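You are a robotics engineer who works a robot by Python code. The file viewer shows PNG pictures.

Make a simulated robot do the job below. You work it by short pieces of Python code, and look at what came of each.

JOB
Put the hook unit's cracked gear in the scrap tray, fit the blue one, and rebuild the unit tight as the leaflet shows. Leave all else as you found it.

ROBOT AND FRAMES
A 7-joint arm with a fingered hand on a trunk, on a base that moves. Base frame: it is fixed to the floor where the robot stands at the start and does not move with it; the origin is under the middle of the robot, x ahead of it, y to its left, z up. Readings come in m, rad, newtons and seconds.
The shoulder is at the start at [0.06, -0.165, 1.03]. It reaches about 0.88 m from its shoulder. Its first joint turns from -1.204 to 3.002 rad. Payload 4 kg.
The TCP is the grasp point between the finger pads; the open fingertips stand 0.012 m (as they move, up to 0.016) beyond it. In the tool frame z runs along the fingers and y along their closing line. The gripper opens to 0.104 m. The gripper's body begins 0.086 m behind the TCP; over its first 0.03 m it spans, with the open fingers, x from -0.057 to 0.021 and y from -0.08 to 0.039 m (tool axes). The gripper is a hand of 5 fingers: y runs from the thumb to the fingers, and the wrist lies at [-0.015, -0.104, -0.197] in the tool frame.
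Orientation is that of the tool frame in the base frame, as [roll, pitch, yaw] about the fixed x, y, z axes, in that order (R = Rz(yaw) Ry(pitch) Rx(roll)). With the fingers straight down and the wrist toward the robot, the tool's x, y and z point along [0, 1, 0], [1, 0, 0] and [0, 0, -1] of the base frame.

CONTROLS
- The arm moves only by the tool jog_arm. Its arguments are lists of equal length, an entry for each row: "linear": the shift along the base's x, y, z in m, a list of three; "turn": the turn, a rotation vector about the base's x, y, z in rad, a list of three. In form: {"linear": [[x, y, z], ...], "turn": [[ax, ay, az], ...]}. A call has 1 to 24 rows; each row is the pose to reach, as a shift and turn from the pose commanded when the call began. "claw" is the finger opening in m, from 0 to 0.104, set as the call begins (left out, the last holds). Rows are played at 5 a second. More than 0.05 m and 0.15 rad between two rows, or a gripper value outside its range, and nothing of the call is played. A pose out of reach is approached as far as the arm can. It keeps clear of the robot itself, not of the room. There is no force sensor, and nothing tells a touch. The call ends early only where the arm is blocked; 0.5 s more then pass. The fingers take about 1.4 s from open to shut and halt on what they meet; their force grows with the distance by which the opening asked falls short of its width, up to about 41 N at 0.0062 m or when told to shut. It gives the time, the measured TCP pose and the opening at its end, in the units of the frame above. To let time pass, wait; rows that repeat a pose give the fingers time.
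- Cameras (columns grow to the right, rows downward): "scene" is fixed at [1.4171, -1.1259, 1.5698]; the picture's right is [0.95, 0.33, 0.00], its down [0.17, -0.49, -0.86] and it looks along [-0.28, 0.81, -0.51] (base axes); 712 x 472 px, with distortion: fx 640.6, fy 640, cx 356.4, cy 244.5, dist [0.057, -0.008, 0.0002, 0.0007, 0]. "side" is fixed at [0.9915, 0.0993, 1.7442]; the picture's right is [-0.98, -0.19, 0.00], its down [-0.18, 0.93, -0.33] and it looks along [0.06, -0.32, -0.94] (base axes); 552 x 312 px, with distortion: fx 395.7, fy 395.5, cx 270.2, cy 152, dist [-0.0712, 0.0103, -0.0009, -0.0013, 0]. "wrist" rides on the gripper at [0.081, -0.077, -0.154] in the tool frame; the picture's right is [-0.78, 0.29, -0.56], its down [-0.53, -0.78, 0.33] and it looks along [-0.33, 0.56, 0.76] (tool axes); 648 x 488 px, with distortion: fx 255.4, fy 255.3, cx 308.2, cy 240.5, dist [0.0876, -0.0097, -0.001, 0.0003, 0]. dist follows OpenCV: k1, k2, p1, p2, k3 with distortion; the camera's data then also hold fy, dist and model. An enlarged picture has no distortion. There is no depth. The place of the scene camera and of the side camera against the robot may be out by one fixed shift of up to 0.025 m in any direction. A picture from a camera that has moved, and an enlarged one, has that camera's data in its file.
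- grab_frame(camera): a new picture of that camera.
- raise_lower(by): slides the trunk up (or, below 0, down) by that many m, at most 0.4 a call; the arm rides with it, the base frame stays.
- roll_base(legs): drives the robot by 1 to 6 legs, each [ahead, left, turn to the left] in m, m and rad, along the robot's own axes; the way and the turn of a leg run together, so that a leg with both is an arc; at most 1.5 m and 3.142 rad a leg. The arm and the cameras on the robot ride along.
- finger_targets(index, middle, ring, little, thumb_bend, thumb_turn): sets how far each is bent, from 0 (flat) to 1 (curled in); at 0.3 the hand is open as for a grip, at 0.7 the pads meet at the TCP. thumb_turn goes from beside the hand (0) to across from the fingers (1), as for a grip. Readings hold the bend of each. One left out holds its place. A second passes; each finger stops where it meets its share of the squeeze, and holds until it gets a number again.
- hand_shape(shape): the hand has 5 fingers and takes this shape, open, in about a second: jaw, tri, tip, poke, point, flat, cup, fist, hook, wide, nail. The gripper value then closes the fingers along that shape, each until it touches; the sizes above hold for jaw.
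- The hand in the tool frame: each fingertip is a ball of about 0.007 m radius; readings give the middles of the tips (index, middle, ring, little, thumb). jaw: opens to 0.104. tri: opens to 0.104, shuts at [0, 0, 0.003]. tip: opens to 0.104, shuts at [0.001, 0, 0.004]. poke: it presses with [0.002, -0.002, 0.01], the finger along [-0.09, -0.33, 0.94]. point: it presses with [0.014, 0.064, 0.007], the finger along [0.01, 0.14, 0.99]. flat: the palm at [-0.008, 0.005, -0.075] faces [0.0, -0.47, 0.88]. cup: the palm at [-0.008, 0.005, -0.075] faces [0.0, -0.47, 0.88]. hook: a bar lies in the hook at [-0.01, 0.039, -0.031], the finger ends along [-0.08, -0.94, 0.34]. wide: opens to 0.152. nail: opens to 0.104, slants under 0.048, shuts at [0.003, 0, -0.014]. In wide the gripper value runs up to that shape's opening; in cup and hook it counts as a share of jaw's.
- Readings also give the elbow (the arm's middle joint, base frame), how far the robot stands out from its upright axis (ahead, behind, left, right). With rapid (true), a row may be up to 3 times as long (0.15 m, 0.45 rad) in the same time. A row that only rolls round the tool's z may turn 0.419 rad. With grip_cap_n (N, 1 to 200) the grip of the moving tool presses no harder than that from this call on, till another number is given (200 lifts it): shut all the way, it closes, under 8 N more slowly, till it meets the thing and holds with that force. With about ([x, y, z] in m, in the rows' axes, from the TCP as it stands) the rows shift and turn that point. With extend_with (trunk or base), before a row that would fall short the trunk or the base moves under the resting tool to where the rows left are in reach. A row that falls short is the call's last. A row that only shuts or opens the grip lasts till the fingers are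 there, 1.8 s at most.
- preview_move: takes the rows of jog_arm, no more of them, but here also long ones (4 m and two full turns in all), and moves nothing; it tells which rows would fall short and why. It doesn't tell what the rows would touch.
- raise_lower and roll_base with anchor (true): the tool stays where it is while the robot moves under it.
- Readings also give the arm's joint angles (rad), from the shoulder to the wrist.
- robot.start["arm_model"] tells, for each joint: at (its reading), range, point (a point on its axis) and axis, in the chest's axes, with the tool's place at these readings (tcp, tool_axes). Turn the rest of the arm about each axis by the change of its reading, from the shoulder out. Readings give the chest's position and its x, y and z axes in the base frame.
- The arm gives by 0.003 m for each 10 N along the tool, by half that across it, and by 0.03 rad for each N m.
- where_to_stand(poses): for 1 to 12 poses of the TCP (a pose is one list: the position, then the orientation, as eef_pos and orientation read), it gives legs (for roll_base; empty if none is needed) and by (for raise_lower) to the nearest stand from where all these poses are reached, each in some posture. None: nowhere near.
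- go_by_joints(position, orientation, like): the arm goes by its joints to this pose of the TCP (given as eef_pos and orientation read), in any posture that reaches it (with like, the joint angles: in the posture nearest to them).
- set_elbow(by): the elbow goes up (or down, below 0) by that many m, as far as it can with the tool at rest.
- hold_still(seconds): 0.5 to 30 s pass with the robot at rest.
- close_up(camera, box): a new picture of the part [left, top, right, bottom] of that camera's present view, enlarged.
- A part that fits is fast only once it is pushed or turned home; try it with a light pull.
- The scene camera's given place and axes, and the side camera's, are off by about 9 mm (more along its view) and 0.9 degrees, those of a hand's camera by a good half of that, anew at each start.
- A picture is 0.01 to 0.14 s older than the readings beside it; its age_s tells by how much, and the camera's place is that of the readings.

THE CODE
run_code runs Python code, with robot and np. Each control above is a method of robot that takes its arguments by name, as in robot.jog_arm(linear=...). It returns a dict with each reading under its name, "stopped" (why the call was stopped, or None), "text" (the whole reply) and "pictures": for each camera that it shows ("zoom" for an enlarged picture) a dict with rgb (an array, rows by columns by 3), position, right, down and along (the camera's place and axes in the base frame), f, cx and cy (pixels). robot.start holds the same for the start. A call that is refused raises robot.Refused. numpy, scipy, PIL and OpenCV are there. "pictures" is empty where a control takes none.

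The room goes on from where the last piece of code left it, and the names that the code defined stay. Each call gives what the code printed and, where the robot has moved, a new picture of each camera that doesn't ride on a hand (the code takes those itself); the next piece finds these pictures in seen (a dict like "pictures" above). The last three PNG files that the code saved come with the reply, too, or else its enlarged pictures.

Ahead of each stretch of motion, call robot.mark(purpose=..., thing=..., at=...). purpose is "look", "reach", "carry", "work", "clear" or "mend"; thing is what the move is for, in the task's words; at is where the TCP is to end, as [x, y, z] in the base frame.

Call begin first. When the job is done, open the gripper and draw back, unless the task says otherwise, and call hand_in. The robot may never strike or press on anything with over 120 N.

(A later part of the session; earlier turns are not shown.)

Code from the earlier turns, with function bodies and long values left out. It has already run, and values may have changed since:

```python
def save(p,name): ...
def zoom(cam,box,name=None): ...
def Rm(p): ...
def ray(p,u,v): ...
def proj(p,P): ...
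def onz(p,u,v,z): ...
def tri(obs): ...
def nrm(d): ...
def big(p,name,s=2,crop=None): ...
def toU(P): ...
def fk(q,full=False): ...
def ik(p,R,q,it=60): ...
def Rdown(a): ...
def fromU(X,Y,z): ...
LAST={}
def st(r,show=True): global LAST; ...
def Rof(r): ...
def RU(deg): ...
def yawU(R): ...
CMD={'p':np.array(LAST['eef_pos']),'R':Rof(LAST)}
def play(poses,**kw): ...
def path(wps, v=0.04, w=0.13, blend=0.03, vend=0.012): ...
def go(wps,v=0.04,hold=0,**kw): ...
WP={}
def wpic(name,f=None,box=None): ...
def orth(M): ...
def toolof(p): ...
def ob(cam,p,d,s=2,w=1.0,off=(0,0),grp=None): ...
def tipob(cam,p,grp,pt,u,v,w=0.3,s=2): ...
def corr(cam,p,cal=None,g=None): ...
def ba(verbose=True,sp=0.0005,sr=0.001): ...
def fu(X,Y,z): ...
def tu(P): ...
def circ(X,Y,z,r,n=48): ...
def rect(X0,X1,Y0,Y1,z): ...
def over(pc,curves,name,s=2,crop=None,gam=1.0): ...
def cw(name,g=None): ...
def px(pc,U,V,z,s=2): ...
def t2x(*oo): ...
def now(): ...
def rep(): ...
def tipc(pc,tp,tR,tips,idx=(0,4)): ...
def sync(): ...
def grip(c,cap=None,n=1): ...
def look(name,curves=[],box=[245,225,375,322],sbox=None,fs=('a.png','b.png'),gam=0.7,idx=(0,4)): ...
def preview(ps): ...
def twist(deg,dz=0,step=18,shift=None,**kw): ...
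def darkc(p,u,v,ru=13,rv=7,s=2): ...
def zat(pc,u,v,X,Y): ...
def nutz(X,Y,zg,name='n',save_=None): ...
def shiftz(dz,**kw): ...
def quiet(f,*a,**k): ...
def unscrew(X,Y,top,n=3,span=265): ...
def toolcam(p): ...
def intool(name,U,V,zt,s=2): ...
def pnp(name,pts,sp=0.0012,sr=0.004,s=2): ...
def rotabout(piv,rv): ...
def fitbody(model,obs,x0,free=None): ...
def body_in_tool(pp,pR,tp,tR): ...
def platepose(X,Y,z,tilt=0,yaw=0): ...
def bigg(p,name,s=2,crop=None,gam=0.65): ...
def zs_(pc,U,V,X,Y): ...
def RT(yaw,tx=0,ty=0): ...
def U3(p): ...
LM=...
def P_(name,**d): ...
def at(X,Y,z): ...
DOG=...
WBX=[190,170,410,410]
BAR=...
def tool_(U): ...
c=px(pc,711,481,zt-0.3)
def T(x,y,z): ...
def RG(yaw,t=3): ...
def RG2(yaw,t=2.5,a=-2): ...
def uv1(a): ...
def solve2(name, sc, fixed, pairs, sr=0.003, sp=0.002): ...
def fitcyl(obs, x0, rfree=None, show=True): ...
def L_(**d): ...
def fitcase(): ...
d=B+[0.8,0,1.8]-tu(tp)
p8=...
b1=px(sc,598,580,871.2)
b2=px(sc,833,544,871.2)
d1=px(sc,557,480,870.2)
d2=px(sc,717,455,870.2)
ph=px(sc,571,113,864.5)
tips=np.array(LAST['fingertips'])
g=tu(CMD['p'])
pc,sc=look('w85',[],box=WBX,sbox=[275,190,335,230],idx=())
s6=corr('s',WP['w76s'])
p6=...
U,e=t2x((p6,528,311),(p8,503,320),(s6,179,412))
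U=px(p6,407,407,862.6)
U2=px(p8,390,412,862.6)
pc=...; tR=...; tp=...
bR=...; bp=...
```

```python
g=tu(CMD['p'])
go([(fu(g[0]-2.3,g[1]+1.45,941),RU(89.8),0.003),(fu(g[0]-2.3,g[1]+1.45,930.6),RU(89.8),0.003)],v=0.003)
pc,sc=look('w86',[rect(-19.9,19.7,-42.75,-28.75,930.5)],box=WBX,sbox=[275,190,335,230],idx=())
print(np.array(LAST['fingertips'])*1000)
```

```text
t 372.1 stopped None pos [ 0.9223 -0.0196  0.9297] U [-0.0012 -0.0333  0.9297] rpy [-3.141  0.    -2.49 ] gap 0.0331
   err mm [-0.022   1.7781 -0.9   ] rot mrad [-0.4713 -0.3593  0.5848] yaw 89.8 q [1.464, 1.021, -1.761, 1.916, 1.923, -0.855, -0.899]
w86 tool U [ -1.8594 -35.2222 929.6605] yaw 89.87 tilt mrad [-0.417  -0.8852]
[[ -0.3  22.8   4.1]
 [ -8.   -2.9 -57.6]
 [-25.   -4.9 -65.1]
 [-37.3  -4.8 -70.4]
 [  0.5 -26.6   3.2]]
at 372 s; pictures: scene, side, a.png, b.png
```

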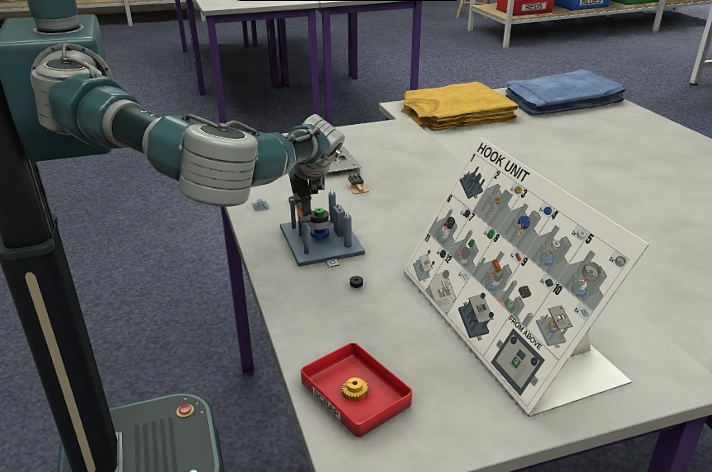

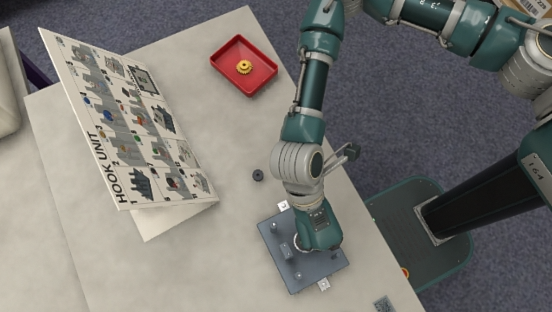

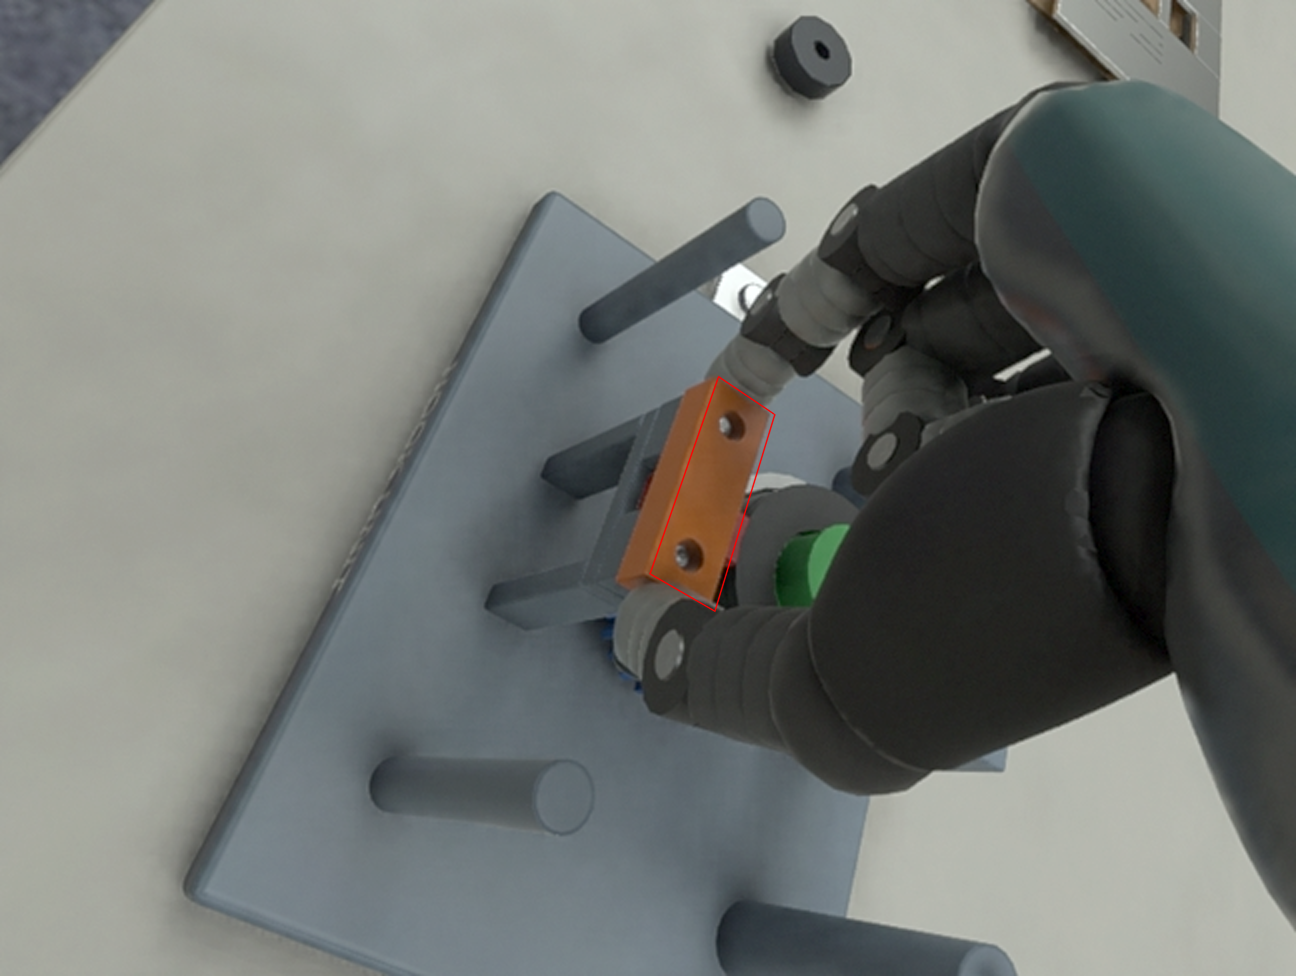

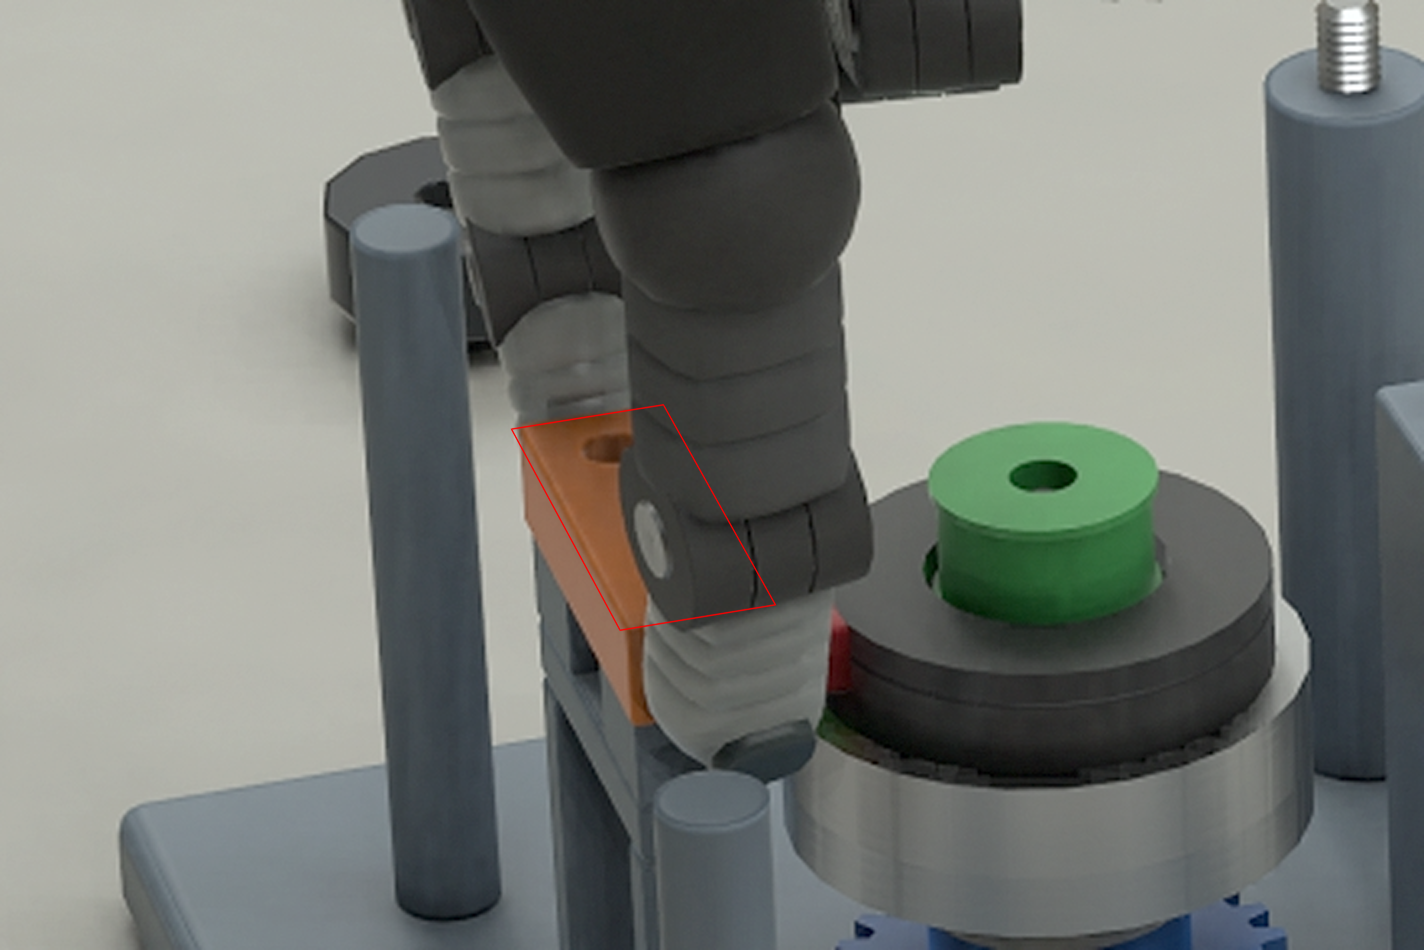

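```python
robot.mark(purpose='clear',thing='orange bar',at=[float(a) for a in fu(0,-35,968)])
grip(0.049)
g=tu(CMD['p'])
go([(fu(g[0],g[1],968),RU(90),0.02)],v=0.02)
robot.mark(purpose='reach',thing='feed dog',at=[float(a) for a in fu(-237.5,161.2,871.7)])
st(robot.hand_shape(shape='tri'))
go([(fu(-30,-5,976),RU(80)),(fu(-190,135,950),RU(15)),(fu(-232,159.8,915),RU(0)),(fu(-232,159.8,888),RU(0),0.015)],v=0.045,claw=0.046)
pc,sc=look('w87',[],box=WBX,sbox=[326,156,386,196],idx=(0,1,4))
s=zoom('scene',[275,190,335,230]);over(corr('s',s),[rect(-19.9,19.7,-42.75,-28.75,930.5)],'c.png',gam=0.7)
```

```text
t 373.7 stopped None pos [ 0.9224 -0.0197  0.9298] U [-0.0011 -0.0333  0.9298] rpy [-3.141  0.002 -2.492] gap 0.0492
   err mm [ 0.078   1.6781 -0.8   ] rot mrad [ 0.7392 -1.9506 -1.4157] yaw 89.7 q [1.464, 1.021, -1.761, 1.918, 1.922, -0.855, -0.899]
   tips [ -0.4  31.8   4.9  -8.1  -4.  -46.4 -25.5  -6.7 -56.3 -35.7  -7.7 -62.7   0.1 -33.    3.5]
t 374.7 stopped None pos [ 0.9234 -0.0189  0.9667] U [-0.0011 -0.032   0.9667] rpy [-3.141  0.002 -2.492] gap 0.0492
   err mm [ 1.078   2.4781 -1.3   ] rot mrad [ 0.7426 -1.9493 -4.9064] yaw 89.7 q [1.52, 1.038, -1.716, 1.948, 1.948, -0.925, -0.852]
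t 375.6 stopped None pos [ 0.9234 -0.0187  0.9665] U [-0.0013 -0.0319  0.9665] rpy [-3.141  0.002 -2.49 ] gap 0.097
t 379.4 stopped None pos [0.9348 0.2828 0.8872] U [-0.2335  0.1607  0.8872] rpy [ 3.14  -0.003  2.222] gap 0.0458
   err mm [-0.1972  1.7704 -0.8   ] rot mrad [ 3.3505  0.5572 -3.2972] yaw -0.2 q [1.424, 0.063, -1.822, 1.229, 0.838, -1.107, 1.449]
w87 tool U [-232.3494  159.8076  887.8935] yaw -0.11 tilt mrad [-2.8478  1.5993]
at 379 s; pictures: scene, side, a.png, b.png, c.png
```

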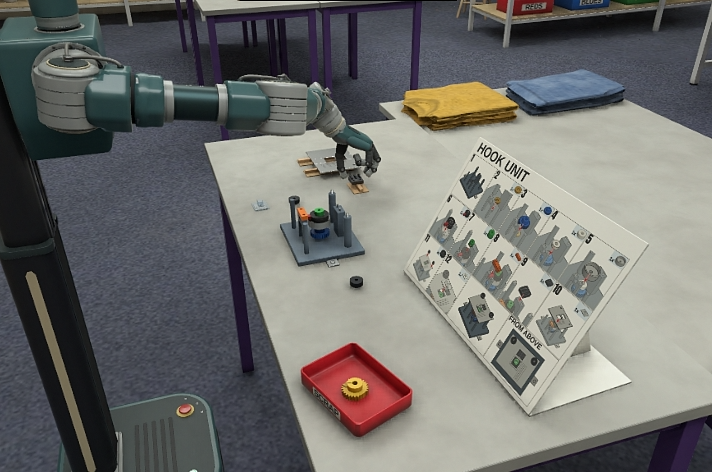

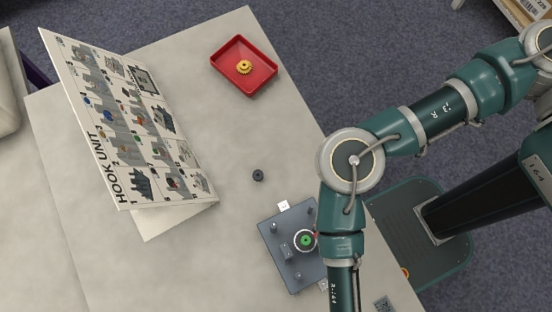

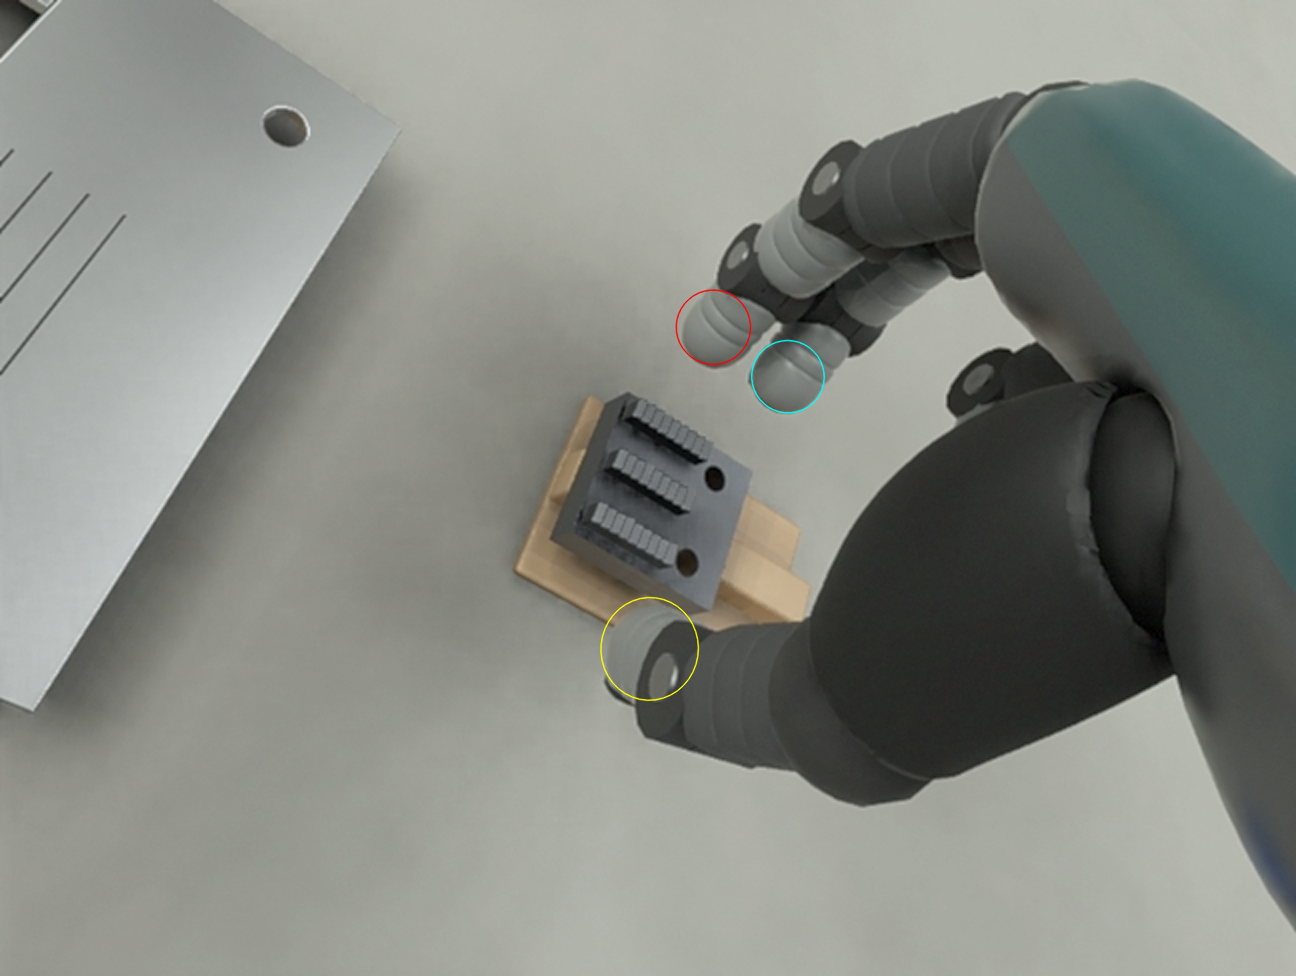

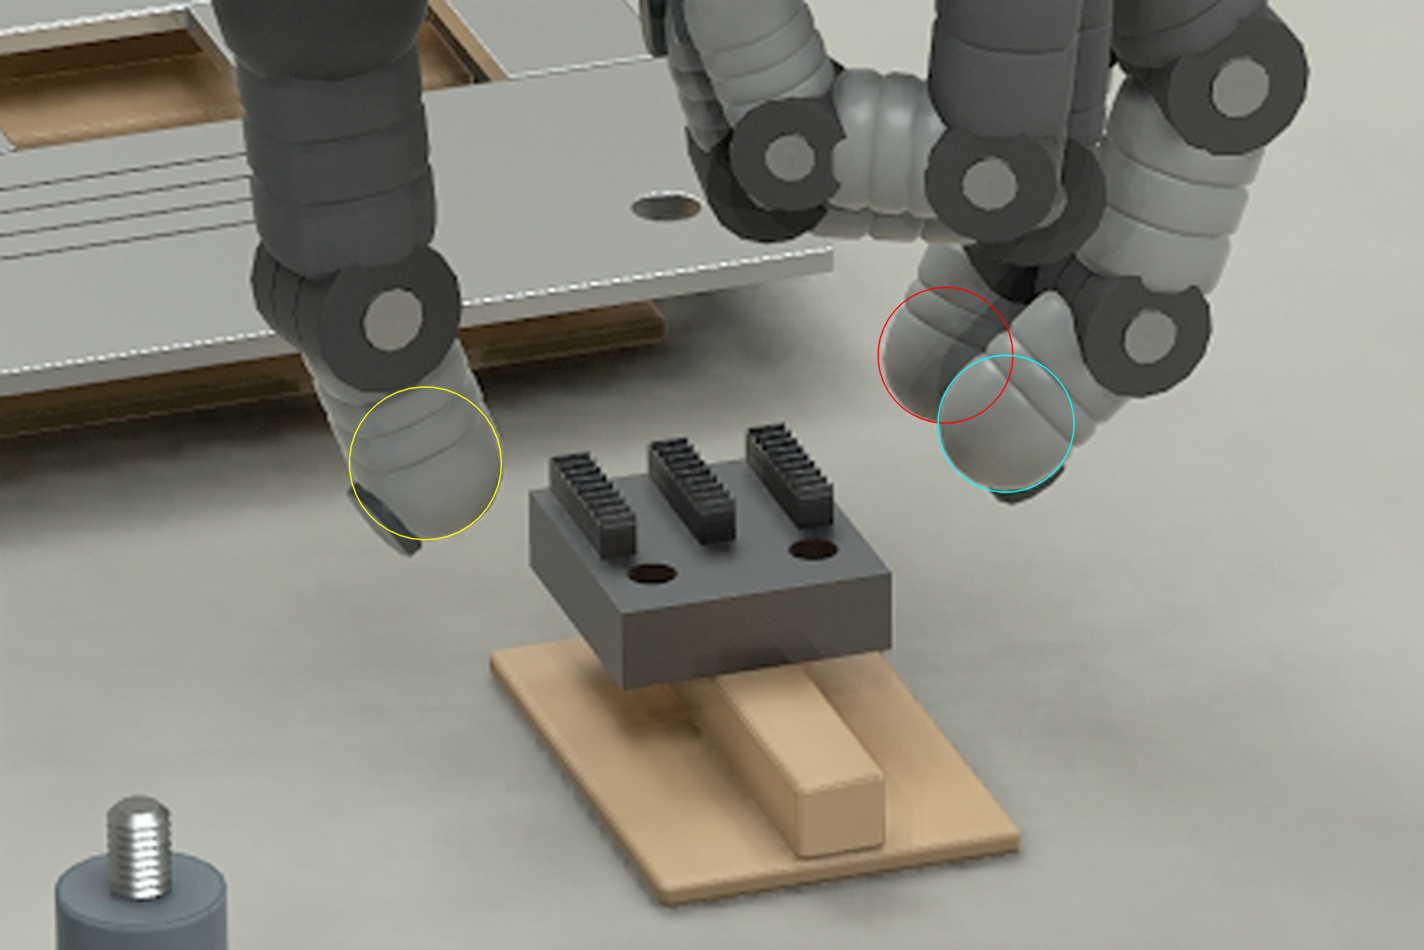

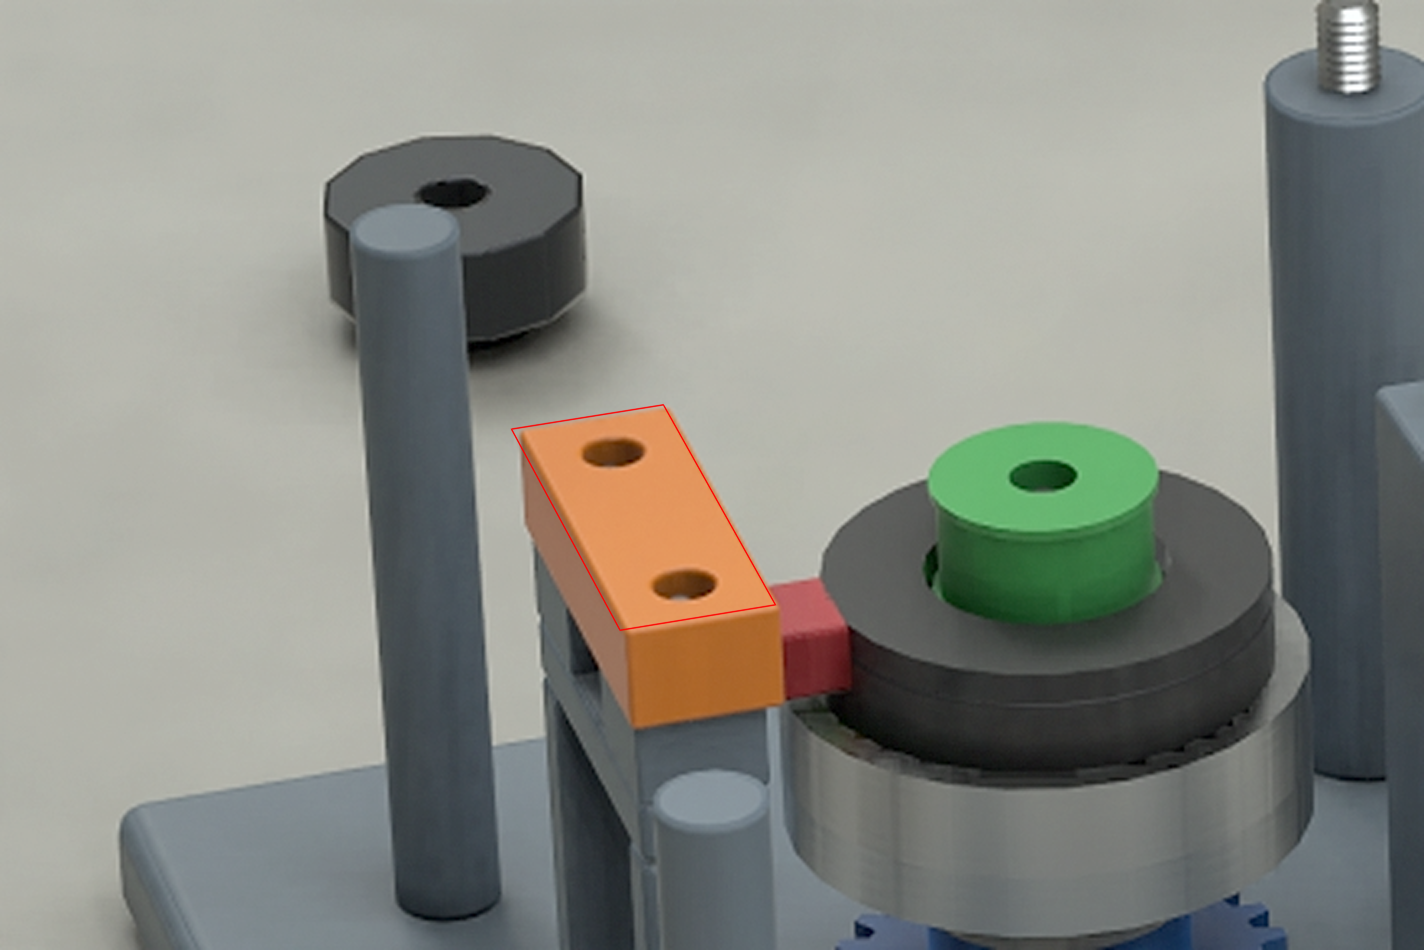

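```python
d1=px(sc,652,573,870.2);d2=px(sc,813,549,870.2);ph=px(sc,666,207,864.5);pb=px(sc,832,247,864.5);print(d1,d2,ph,pb)
tp,tR,pc=solve2('w87',sc,[(fu(*d1),(687,563)),(fu(*d2),(714,478)),(fu(*ph),(286,126)),(fu(*pb),(400,131))],[((788,377),(1005,425)),((716,329),(945,352))])
c=(d1+d2)/2+[-8,0,1.5];d=c-tu(tp);print(c,d);assert np.abs(d[:2]).max()<4 and -19<d[2]<-13
g=tu(CMD['p'])
go([(fu(*(g+d)),RU(0.4))],v=0.008)
grip(0.0,cap=10)
assert 0.02<LAST['finger_gap']<0.034
wpic('w88',box=WBX)
robot.mark(purpose='carry',thing='feed dog',at=[float(a) for a in fu(0,36.3,932.3)])
g=tu(CMD['p'])
go([(fu(g[0],g[1],884),RU(0.4),0.012),(fu(g[0]+2,g[1]-2,920),RU(2)),(fu(-170,125,964),RU(25)),(fu(-18,42,972),RU(85)),(fu(2.3,36.3,962),RU(90)),(fu(2.3,36.3,946),RU(90),0.01)],v=0.04)
pc,sc=look('w89',[],box=WBX,sbox=[305,185,365,225],idx=(),gam=0.55)
print(np.array(LAST['fingertips'])*1000)
```

```text
[-229.7418  152.3546  870.2   ] [-229.6459  170.3275  870.2   ] [-330.688   187.0569  864.5   ] [-314.2297  201.1291  864.5   ]
w87 tool [-236.6616  162.4663  884.6881] vs cmd [-4.6616  2.6663 -3.3119] yaw -0.2 tilt [-4.3  3. ] res [-0.4 -0.7  0.3  0.1 -0.4  1.7  1.1 -2.6 -1.4 -0.5]
[-237.6938  161.341   871.7   ] [ -1.0322  -1.1252 -12.9881]
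Traceback (most recent call last):
  File "code129", line 3, in <module>
    c=(d1+d2)/2+[-8,0,1.5];d=c-tu(tp);print(c,d);assert np.abs(d[:2]).max()<4 and -19<d[2]<-13
                                                        ^^^^^^^^^^^^^^^^^^^^^^^^^^^^^^^^^^^^^^
AssertionError
at 379 s; pictures: none, as the robot has not moved
```

```python
g=tu(CMD['p'])
go([(fu(g[0]-0.5,g[1]-0.5,873.0),RU(0))],v=0.008)
grip(0.0,cap=10)
pc,sc=look('w88',[],box=WBX,sbox=[326,156,386,196],idx=(),gam=0.55)
```

```text
t 380.2 stopped None pos [0.9336 0.2819 0.8725] U [-0.2335  0.1592  0.8725] rpy [ 3.141 -0.003  2.223] gap 0.0458
   err mm [-0.6961  0.7781 -0.5   ] rot mrad [ 2.7424  1.353  -2.2957] yaw -0.1 q [1.396, 0.052, -1.829, 1.208, 0.815, -1.091, 1.456]
t 381.7 stopped None pos [0.9337 0.2818 0.8723] U [-0.2334  0.1592  0.8723] rpy [-3.141 -0.003  2.223] gap 0.0265
   err mm [-0.5961  0.6781 -0.7   ] rot mrad [ 2.0219  2.2941 -2.2939] yaw -0.1 q [1.396, 0.052, -1.829, 1.208, 0.815, -1.091, 1.456]
   tips [  8.7  20.1   4.2  -8.9  19.8   4.1 -25.7  -7.2 -60.  -36.5  -8.  -66.4   0.1 -20.6   3.7]
w88 tool U [-234.0604  158.3775  874.0119] yaw -0.11 tilt mrad [-2.7403  1.7259]
at 382 s; pictures: scene, side, a.png, b.png
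```

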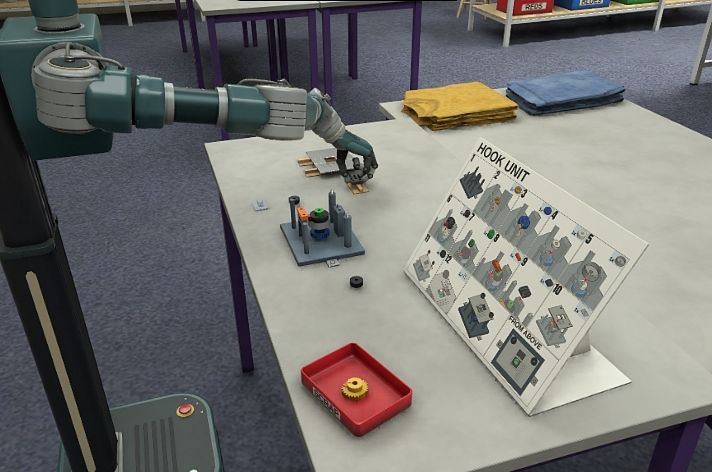

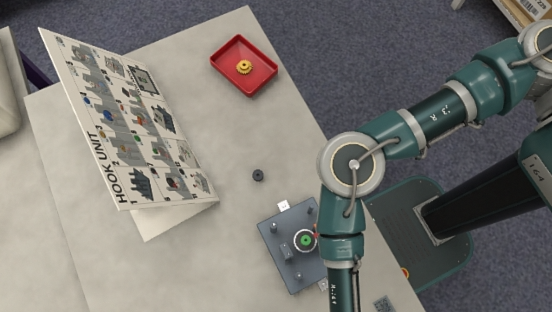

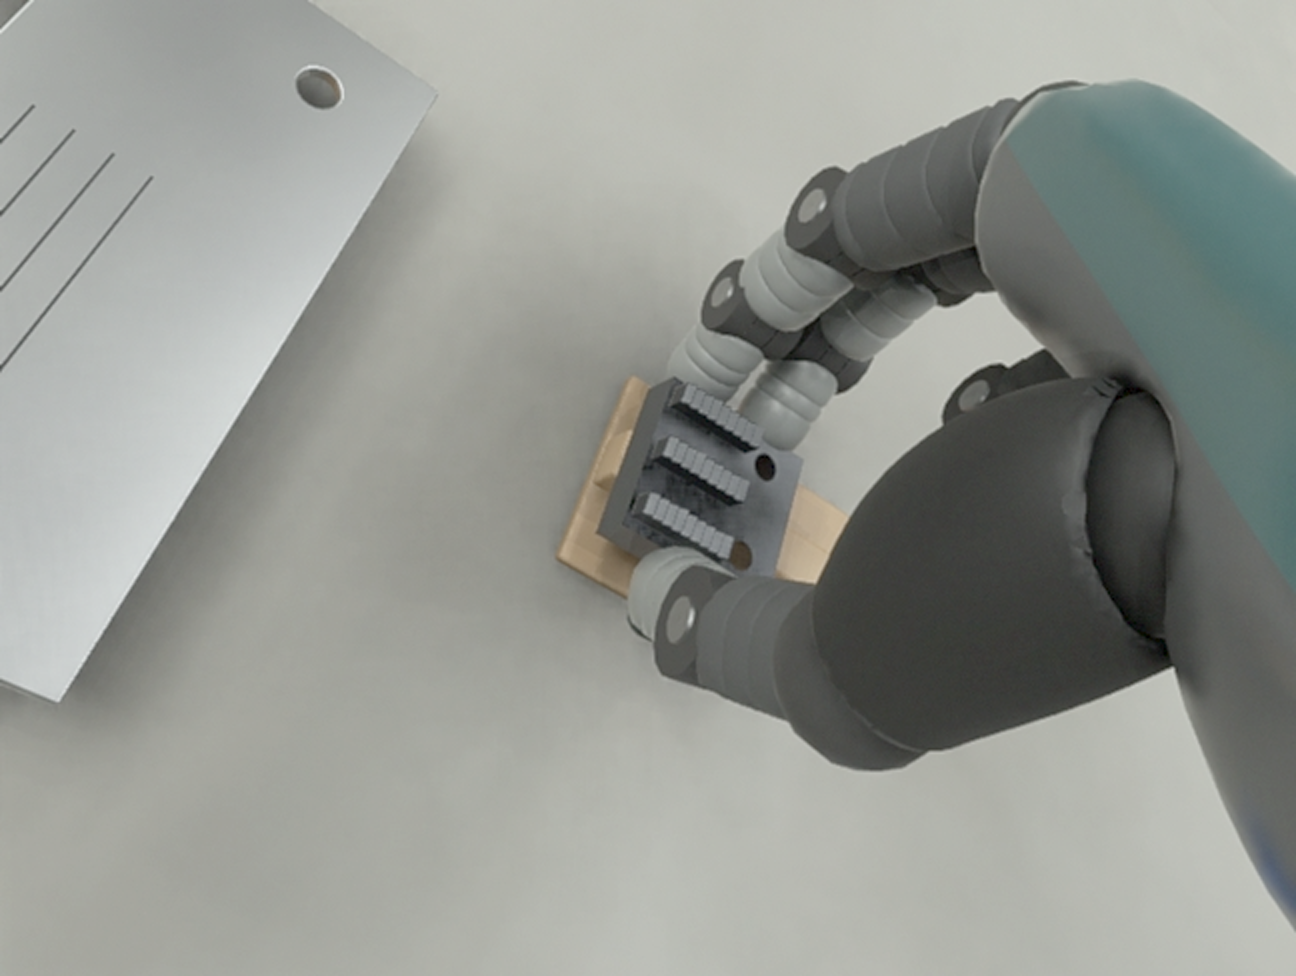

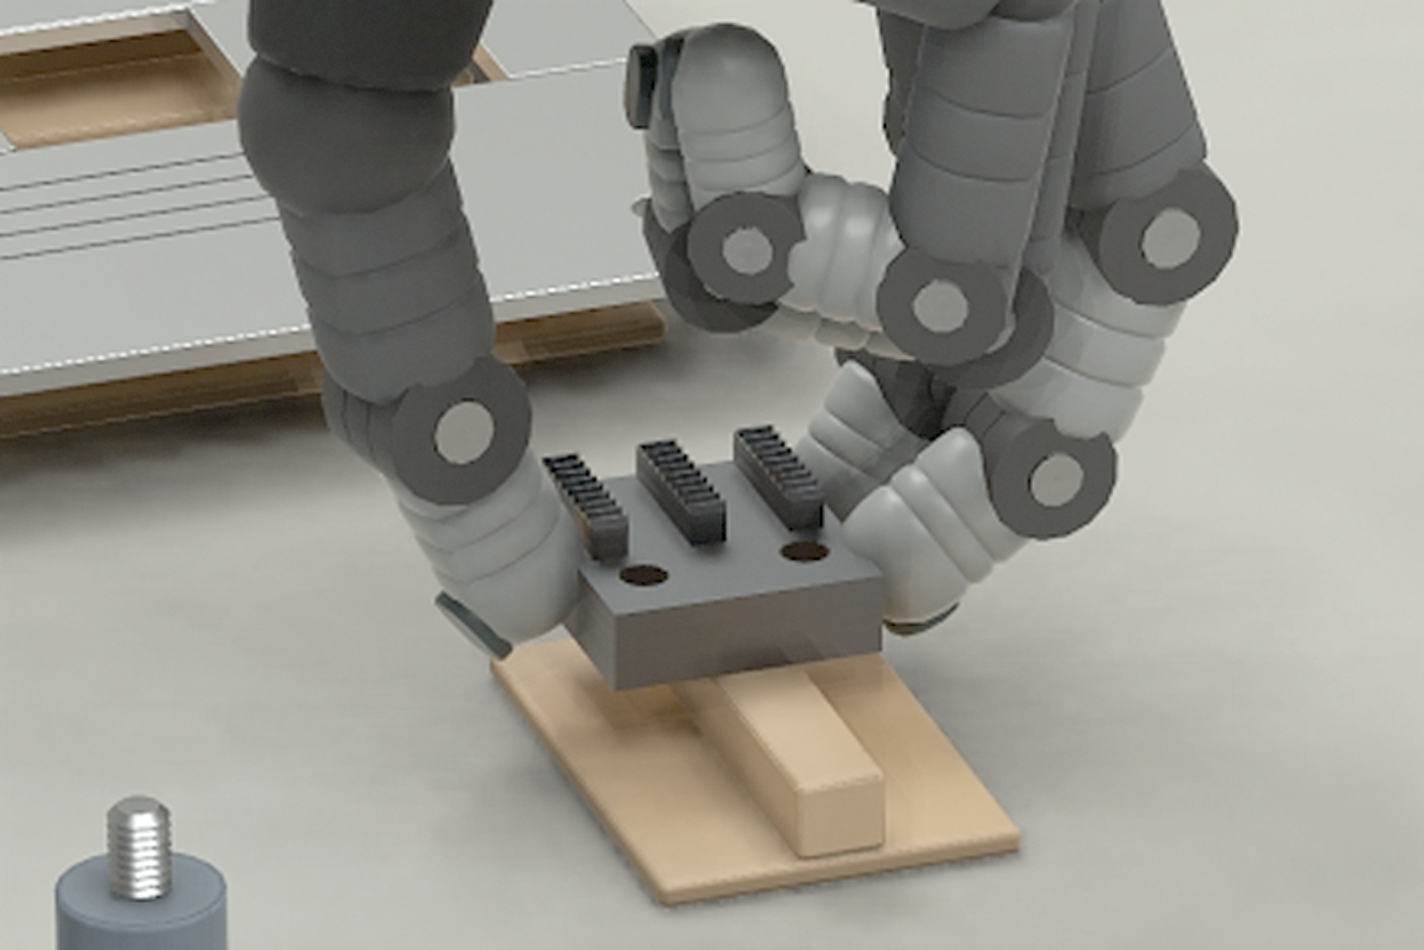

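```python
robot.mark(purpose='carry',thing='feed dog',at=[float(a) for a in fu(0,36.3,932.3)])
g=tu(CMD['p'])
go([(fu(g[0],g[1],885),RU(0),0.012),(fu(g[0]+2,g[1]-2,920),RU(2)),(fu(-170,125,966),RU(25)),(fu(-18,42,973),RU(85)),(fu(2.3,36.3,962),RU(90)),(fu(2.3,36.3,946),RU(90),0.01)],v=0.04)
pc,sc=look('w89',[],box=WBX,sbox=[305,185,365,225],idx=(),gam=0.55)
print(np.array(LAST['fingertips'])*1000)
```

```text
t 385.7 stopped None pos [0.9804 0.02   0.9461] U [0.0027 0.0369 0.9461] rpy [ 3.137 -0.001 -2.488] gap 0.0264
   err mm [0.7491 0.0351 0.1   ] rot mrad [ 3.0365  3.5878 -0.9081] yaw 89.9 q [1.459, 0.895, -1.672, 1.653, 2.035, -0.984, -1.023]
w89 tool U [  2.3706  34.5526 946.8437] yaw 89.95 tilt mrad [-5.125 -0.681]
[[  7.8  20.4   4.5]
 [ -8.9  19.8   4.1]
 [-24.3  -5.2 -66. ]
 [-36.2  -6.1 -70.8]
 [  0.1 -20.6   3.7]]
at 386 s; pictures: scene, side, a.png, b.png
```

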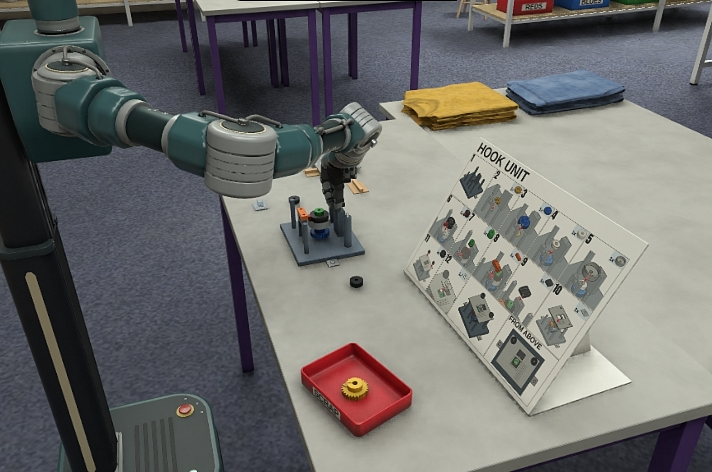

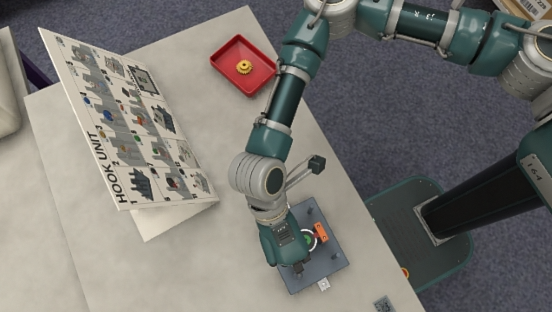

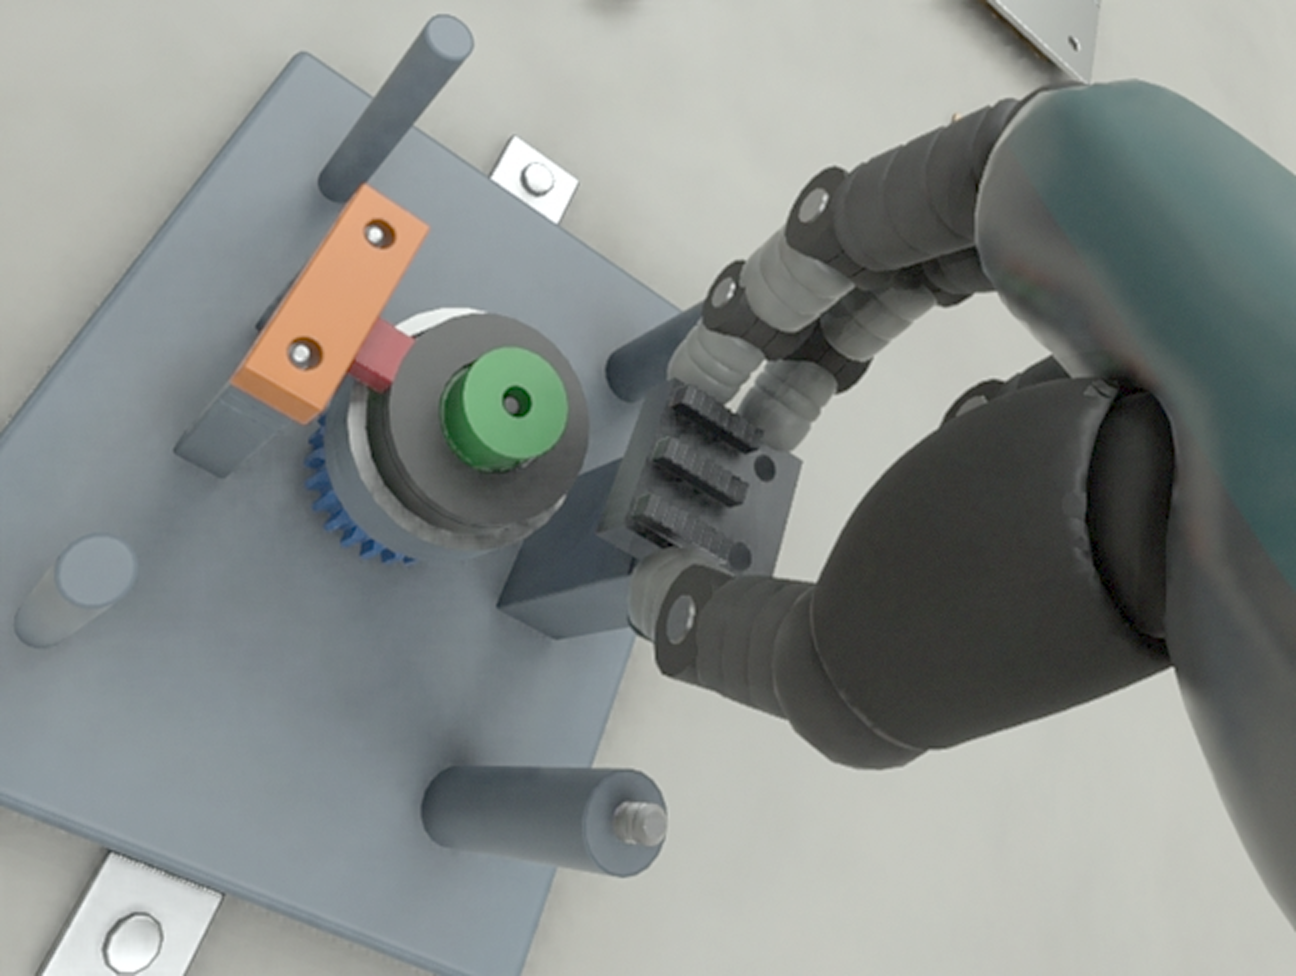

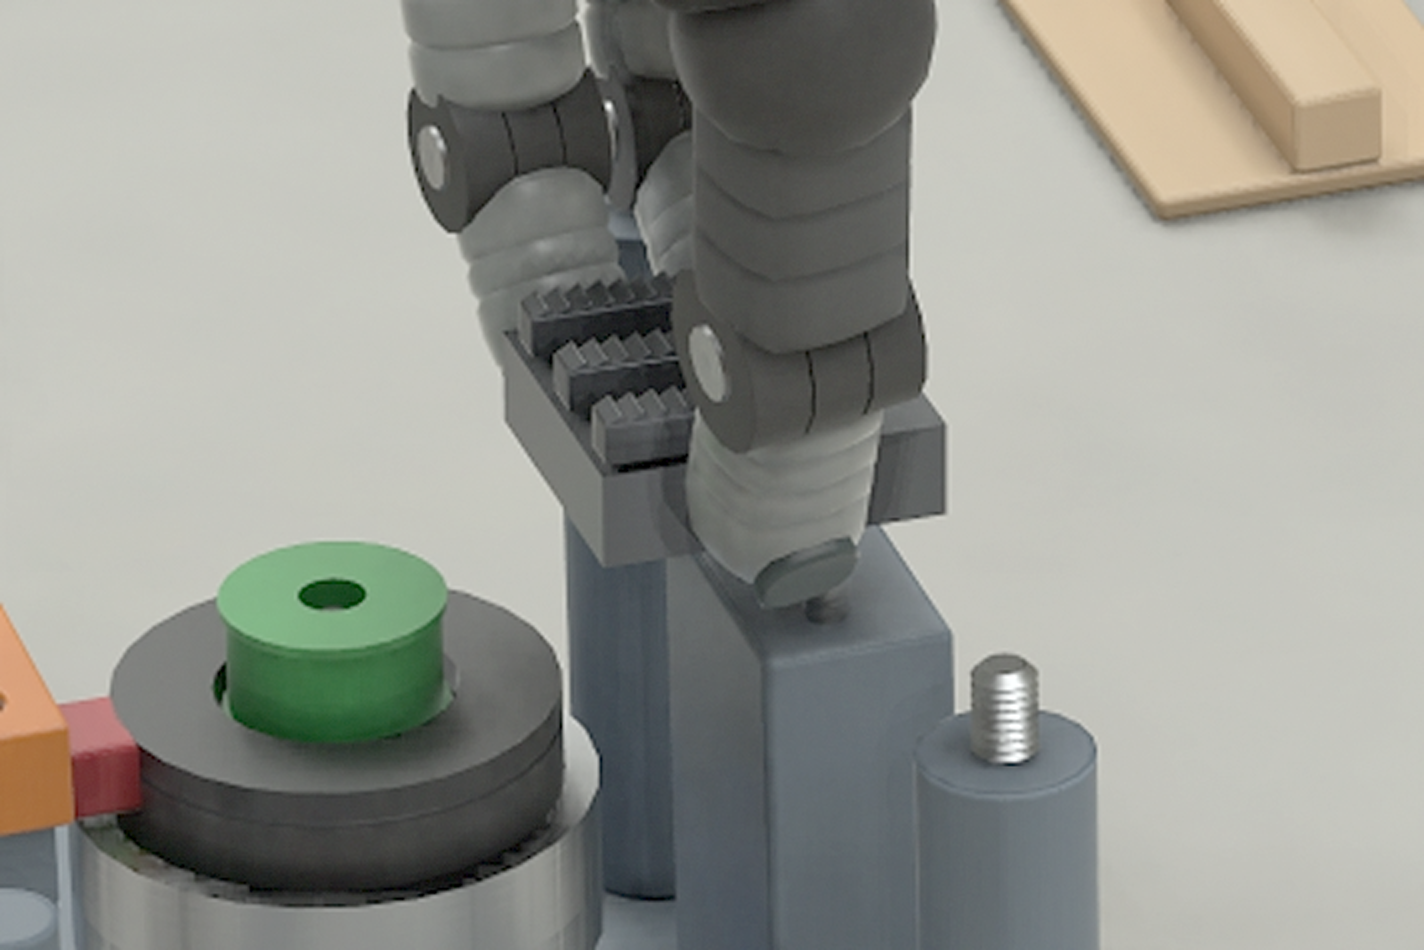

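```python
tp,tR,pc=solve2('w89',sc,L_(postFL=(449,38),postFR=(96,570),boltL=(538,178),boltR=(134,942),gpL=(375,234),gpR=(301,353),studR=(649,824)),[((723,292),(432,157)),((681,619),(708,362))])
bp,bR=fitbody(DOG,[(pc,dict(FL=(672,379),BL=(802,461),hL=(765,467),hR=(739,556),bFR=(598,532),FR=(621,524))),(sc,dict(FL=(503,331),bFL=(505,419),FR=(604,474),bFR=(606,566),BR=(945,422),bBR=(945,513)))],[0,36,945,0,0,0])
for x_ in (-9,9): print(bp+bR@[x_,8,-8.5])
print(tu(LM['pinL']),tu(LM['pinR']))
print('bobbin',t2x((pc,516,402),(sc,332,594)))
print('pinR base',px(sc,826,612,922.7))
```

```text
w89 tool [  1.2865  35.7489 946.3523] vs cmd [-1.0135 -0.5511  0.3523] yaw 90.05 tilt [-3.9 -0.7] res [-0.   0.2 -0.1 -0.7 -0.1 -0.8 -0.8 -0.2  0.1  1.1  0.1  0.7  1.9 -0.  -0.4 -1.6]
body pos [  1.594   37.3938 943.9456] rot deg [-1.1263 -0.5838  0.9851] rms 1.41 max 3.2
[ -7.4529  45.0692 935.1996]
[ 10.5435  45.3804 935.3799]
[ -8.9   44.25 930.6 ] [  8.9   44.25 930.6 ]
bobbin (array([ -0.095 ,   0.9105, 928.0021]), array([0.03, 0.03]))
pinR base [  8.2526  44.3712 922.7   ]
at 386 s; pictures: none, as the robot has not moved
```

```python
g=tu(CMD['p'])
go([(fu(g[0]-1.8,g[1]-0.7,943.5),RU(89.1),0.003),(fu(g[0]-1.8,g[1]-0.7,933.4),RU(89.1),0.003)],v=0.003)
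pc,sc=look('w90',[rect(-15.2,14.8,20.4,52.4,931)],box=WBX,sbox=[305,185,365,225],idx=(),gam=0.55)
print(np.array(LAST['fingertips'])*1000)
```

```text
t 387.0 stopped None pos [0.9774 0.0224 0.9334] U [-0.001   0.036   0.9334] rpy [ 3.136 -0.003 -2.501] gap 0.0265
   err mm [-0.5997  1.4332  0.    ] rot mrad [2.696  5.7454 1.7938] yaw 89.2 q [1.435, 0.888, -1.674, 1.648, 2.021, -0.958, -1.019]
w90 tool U [ -0.06    34.3607 933.7318] yaw 89.21 tilt mrad [-7.0454 -3.7933]
[[  7.8  20.4   4.5]
 [ -9.4  20.5   3.1]
 [-24.3  -5.2 -66. ]
 [-36.2  -6.1 -70.8]
 [  0.1 -20.6   3.7]]
at 387 s; pictures: scene, side, a.png, b.png
```

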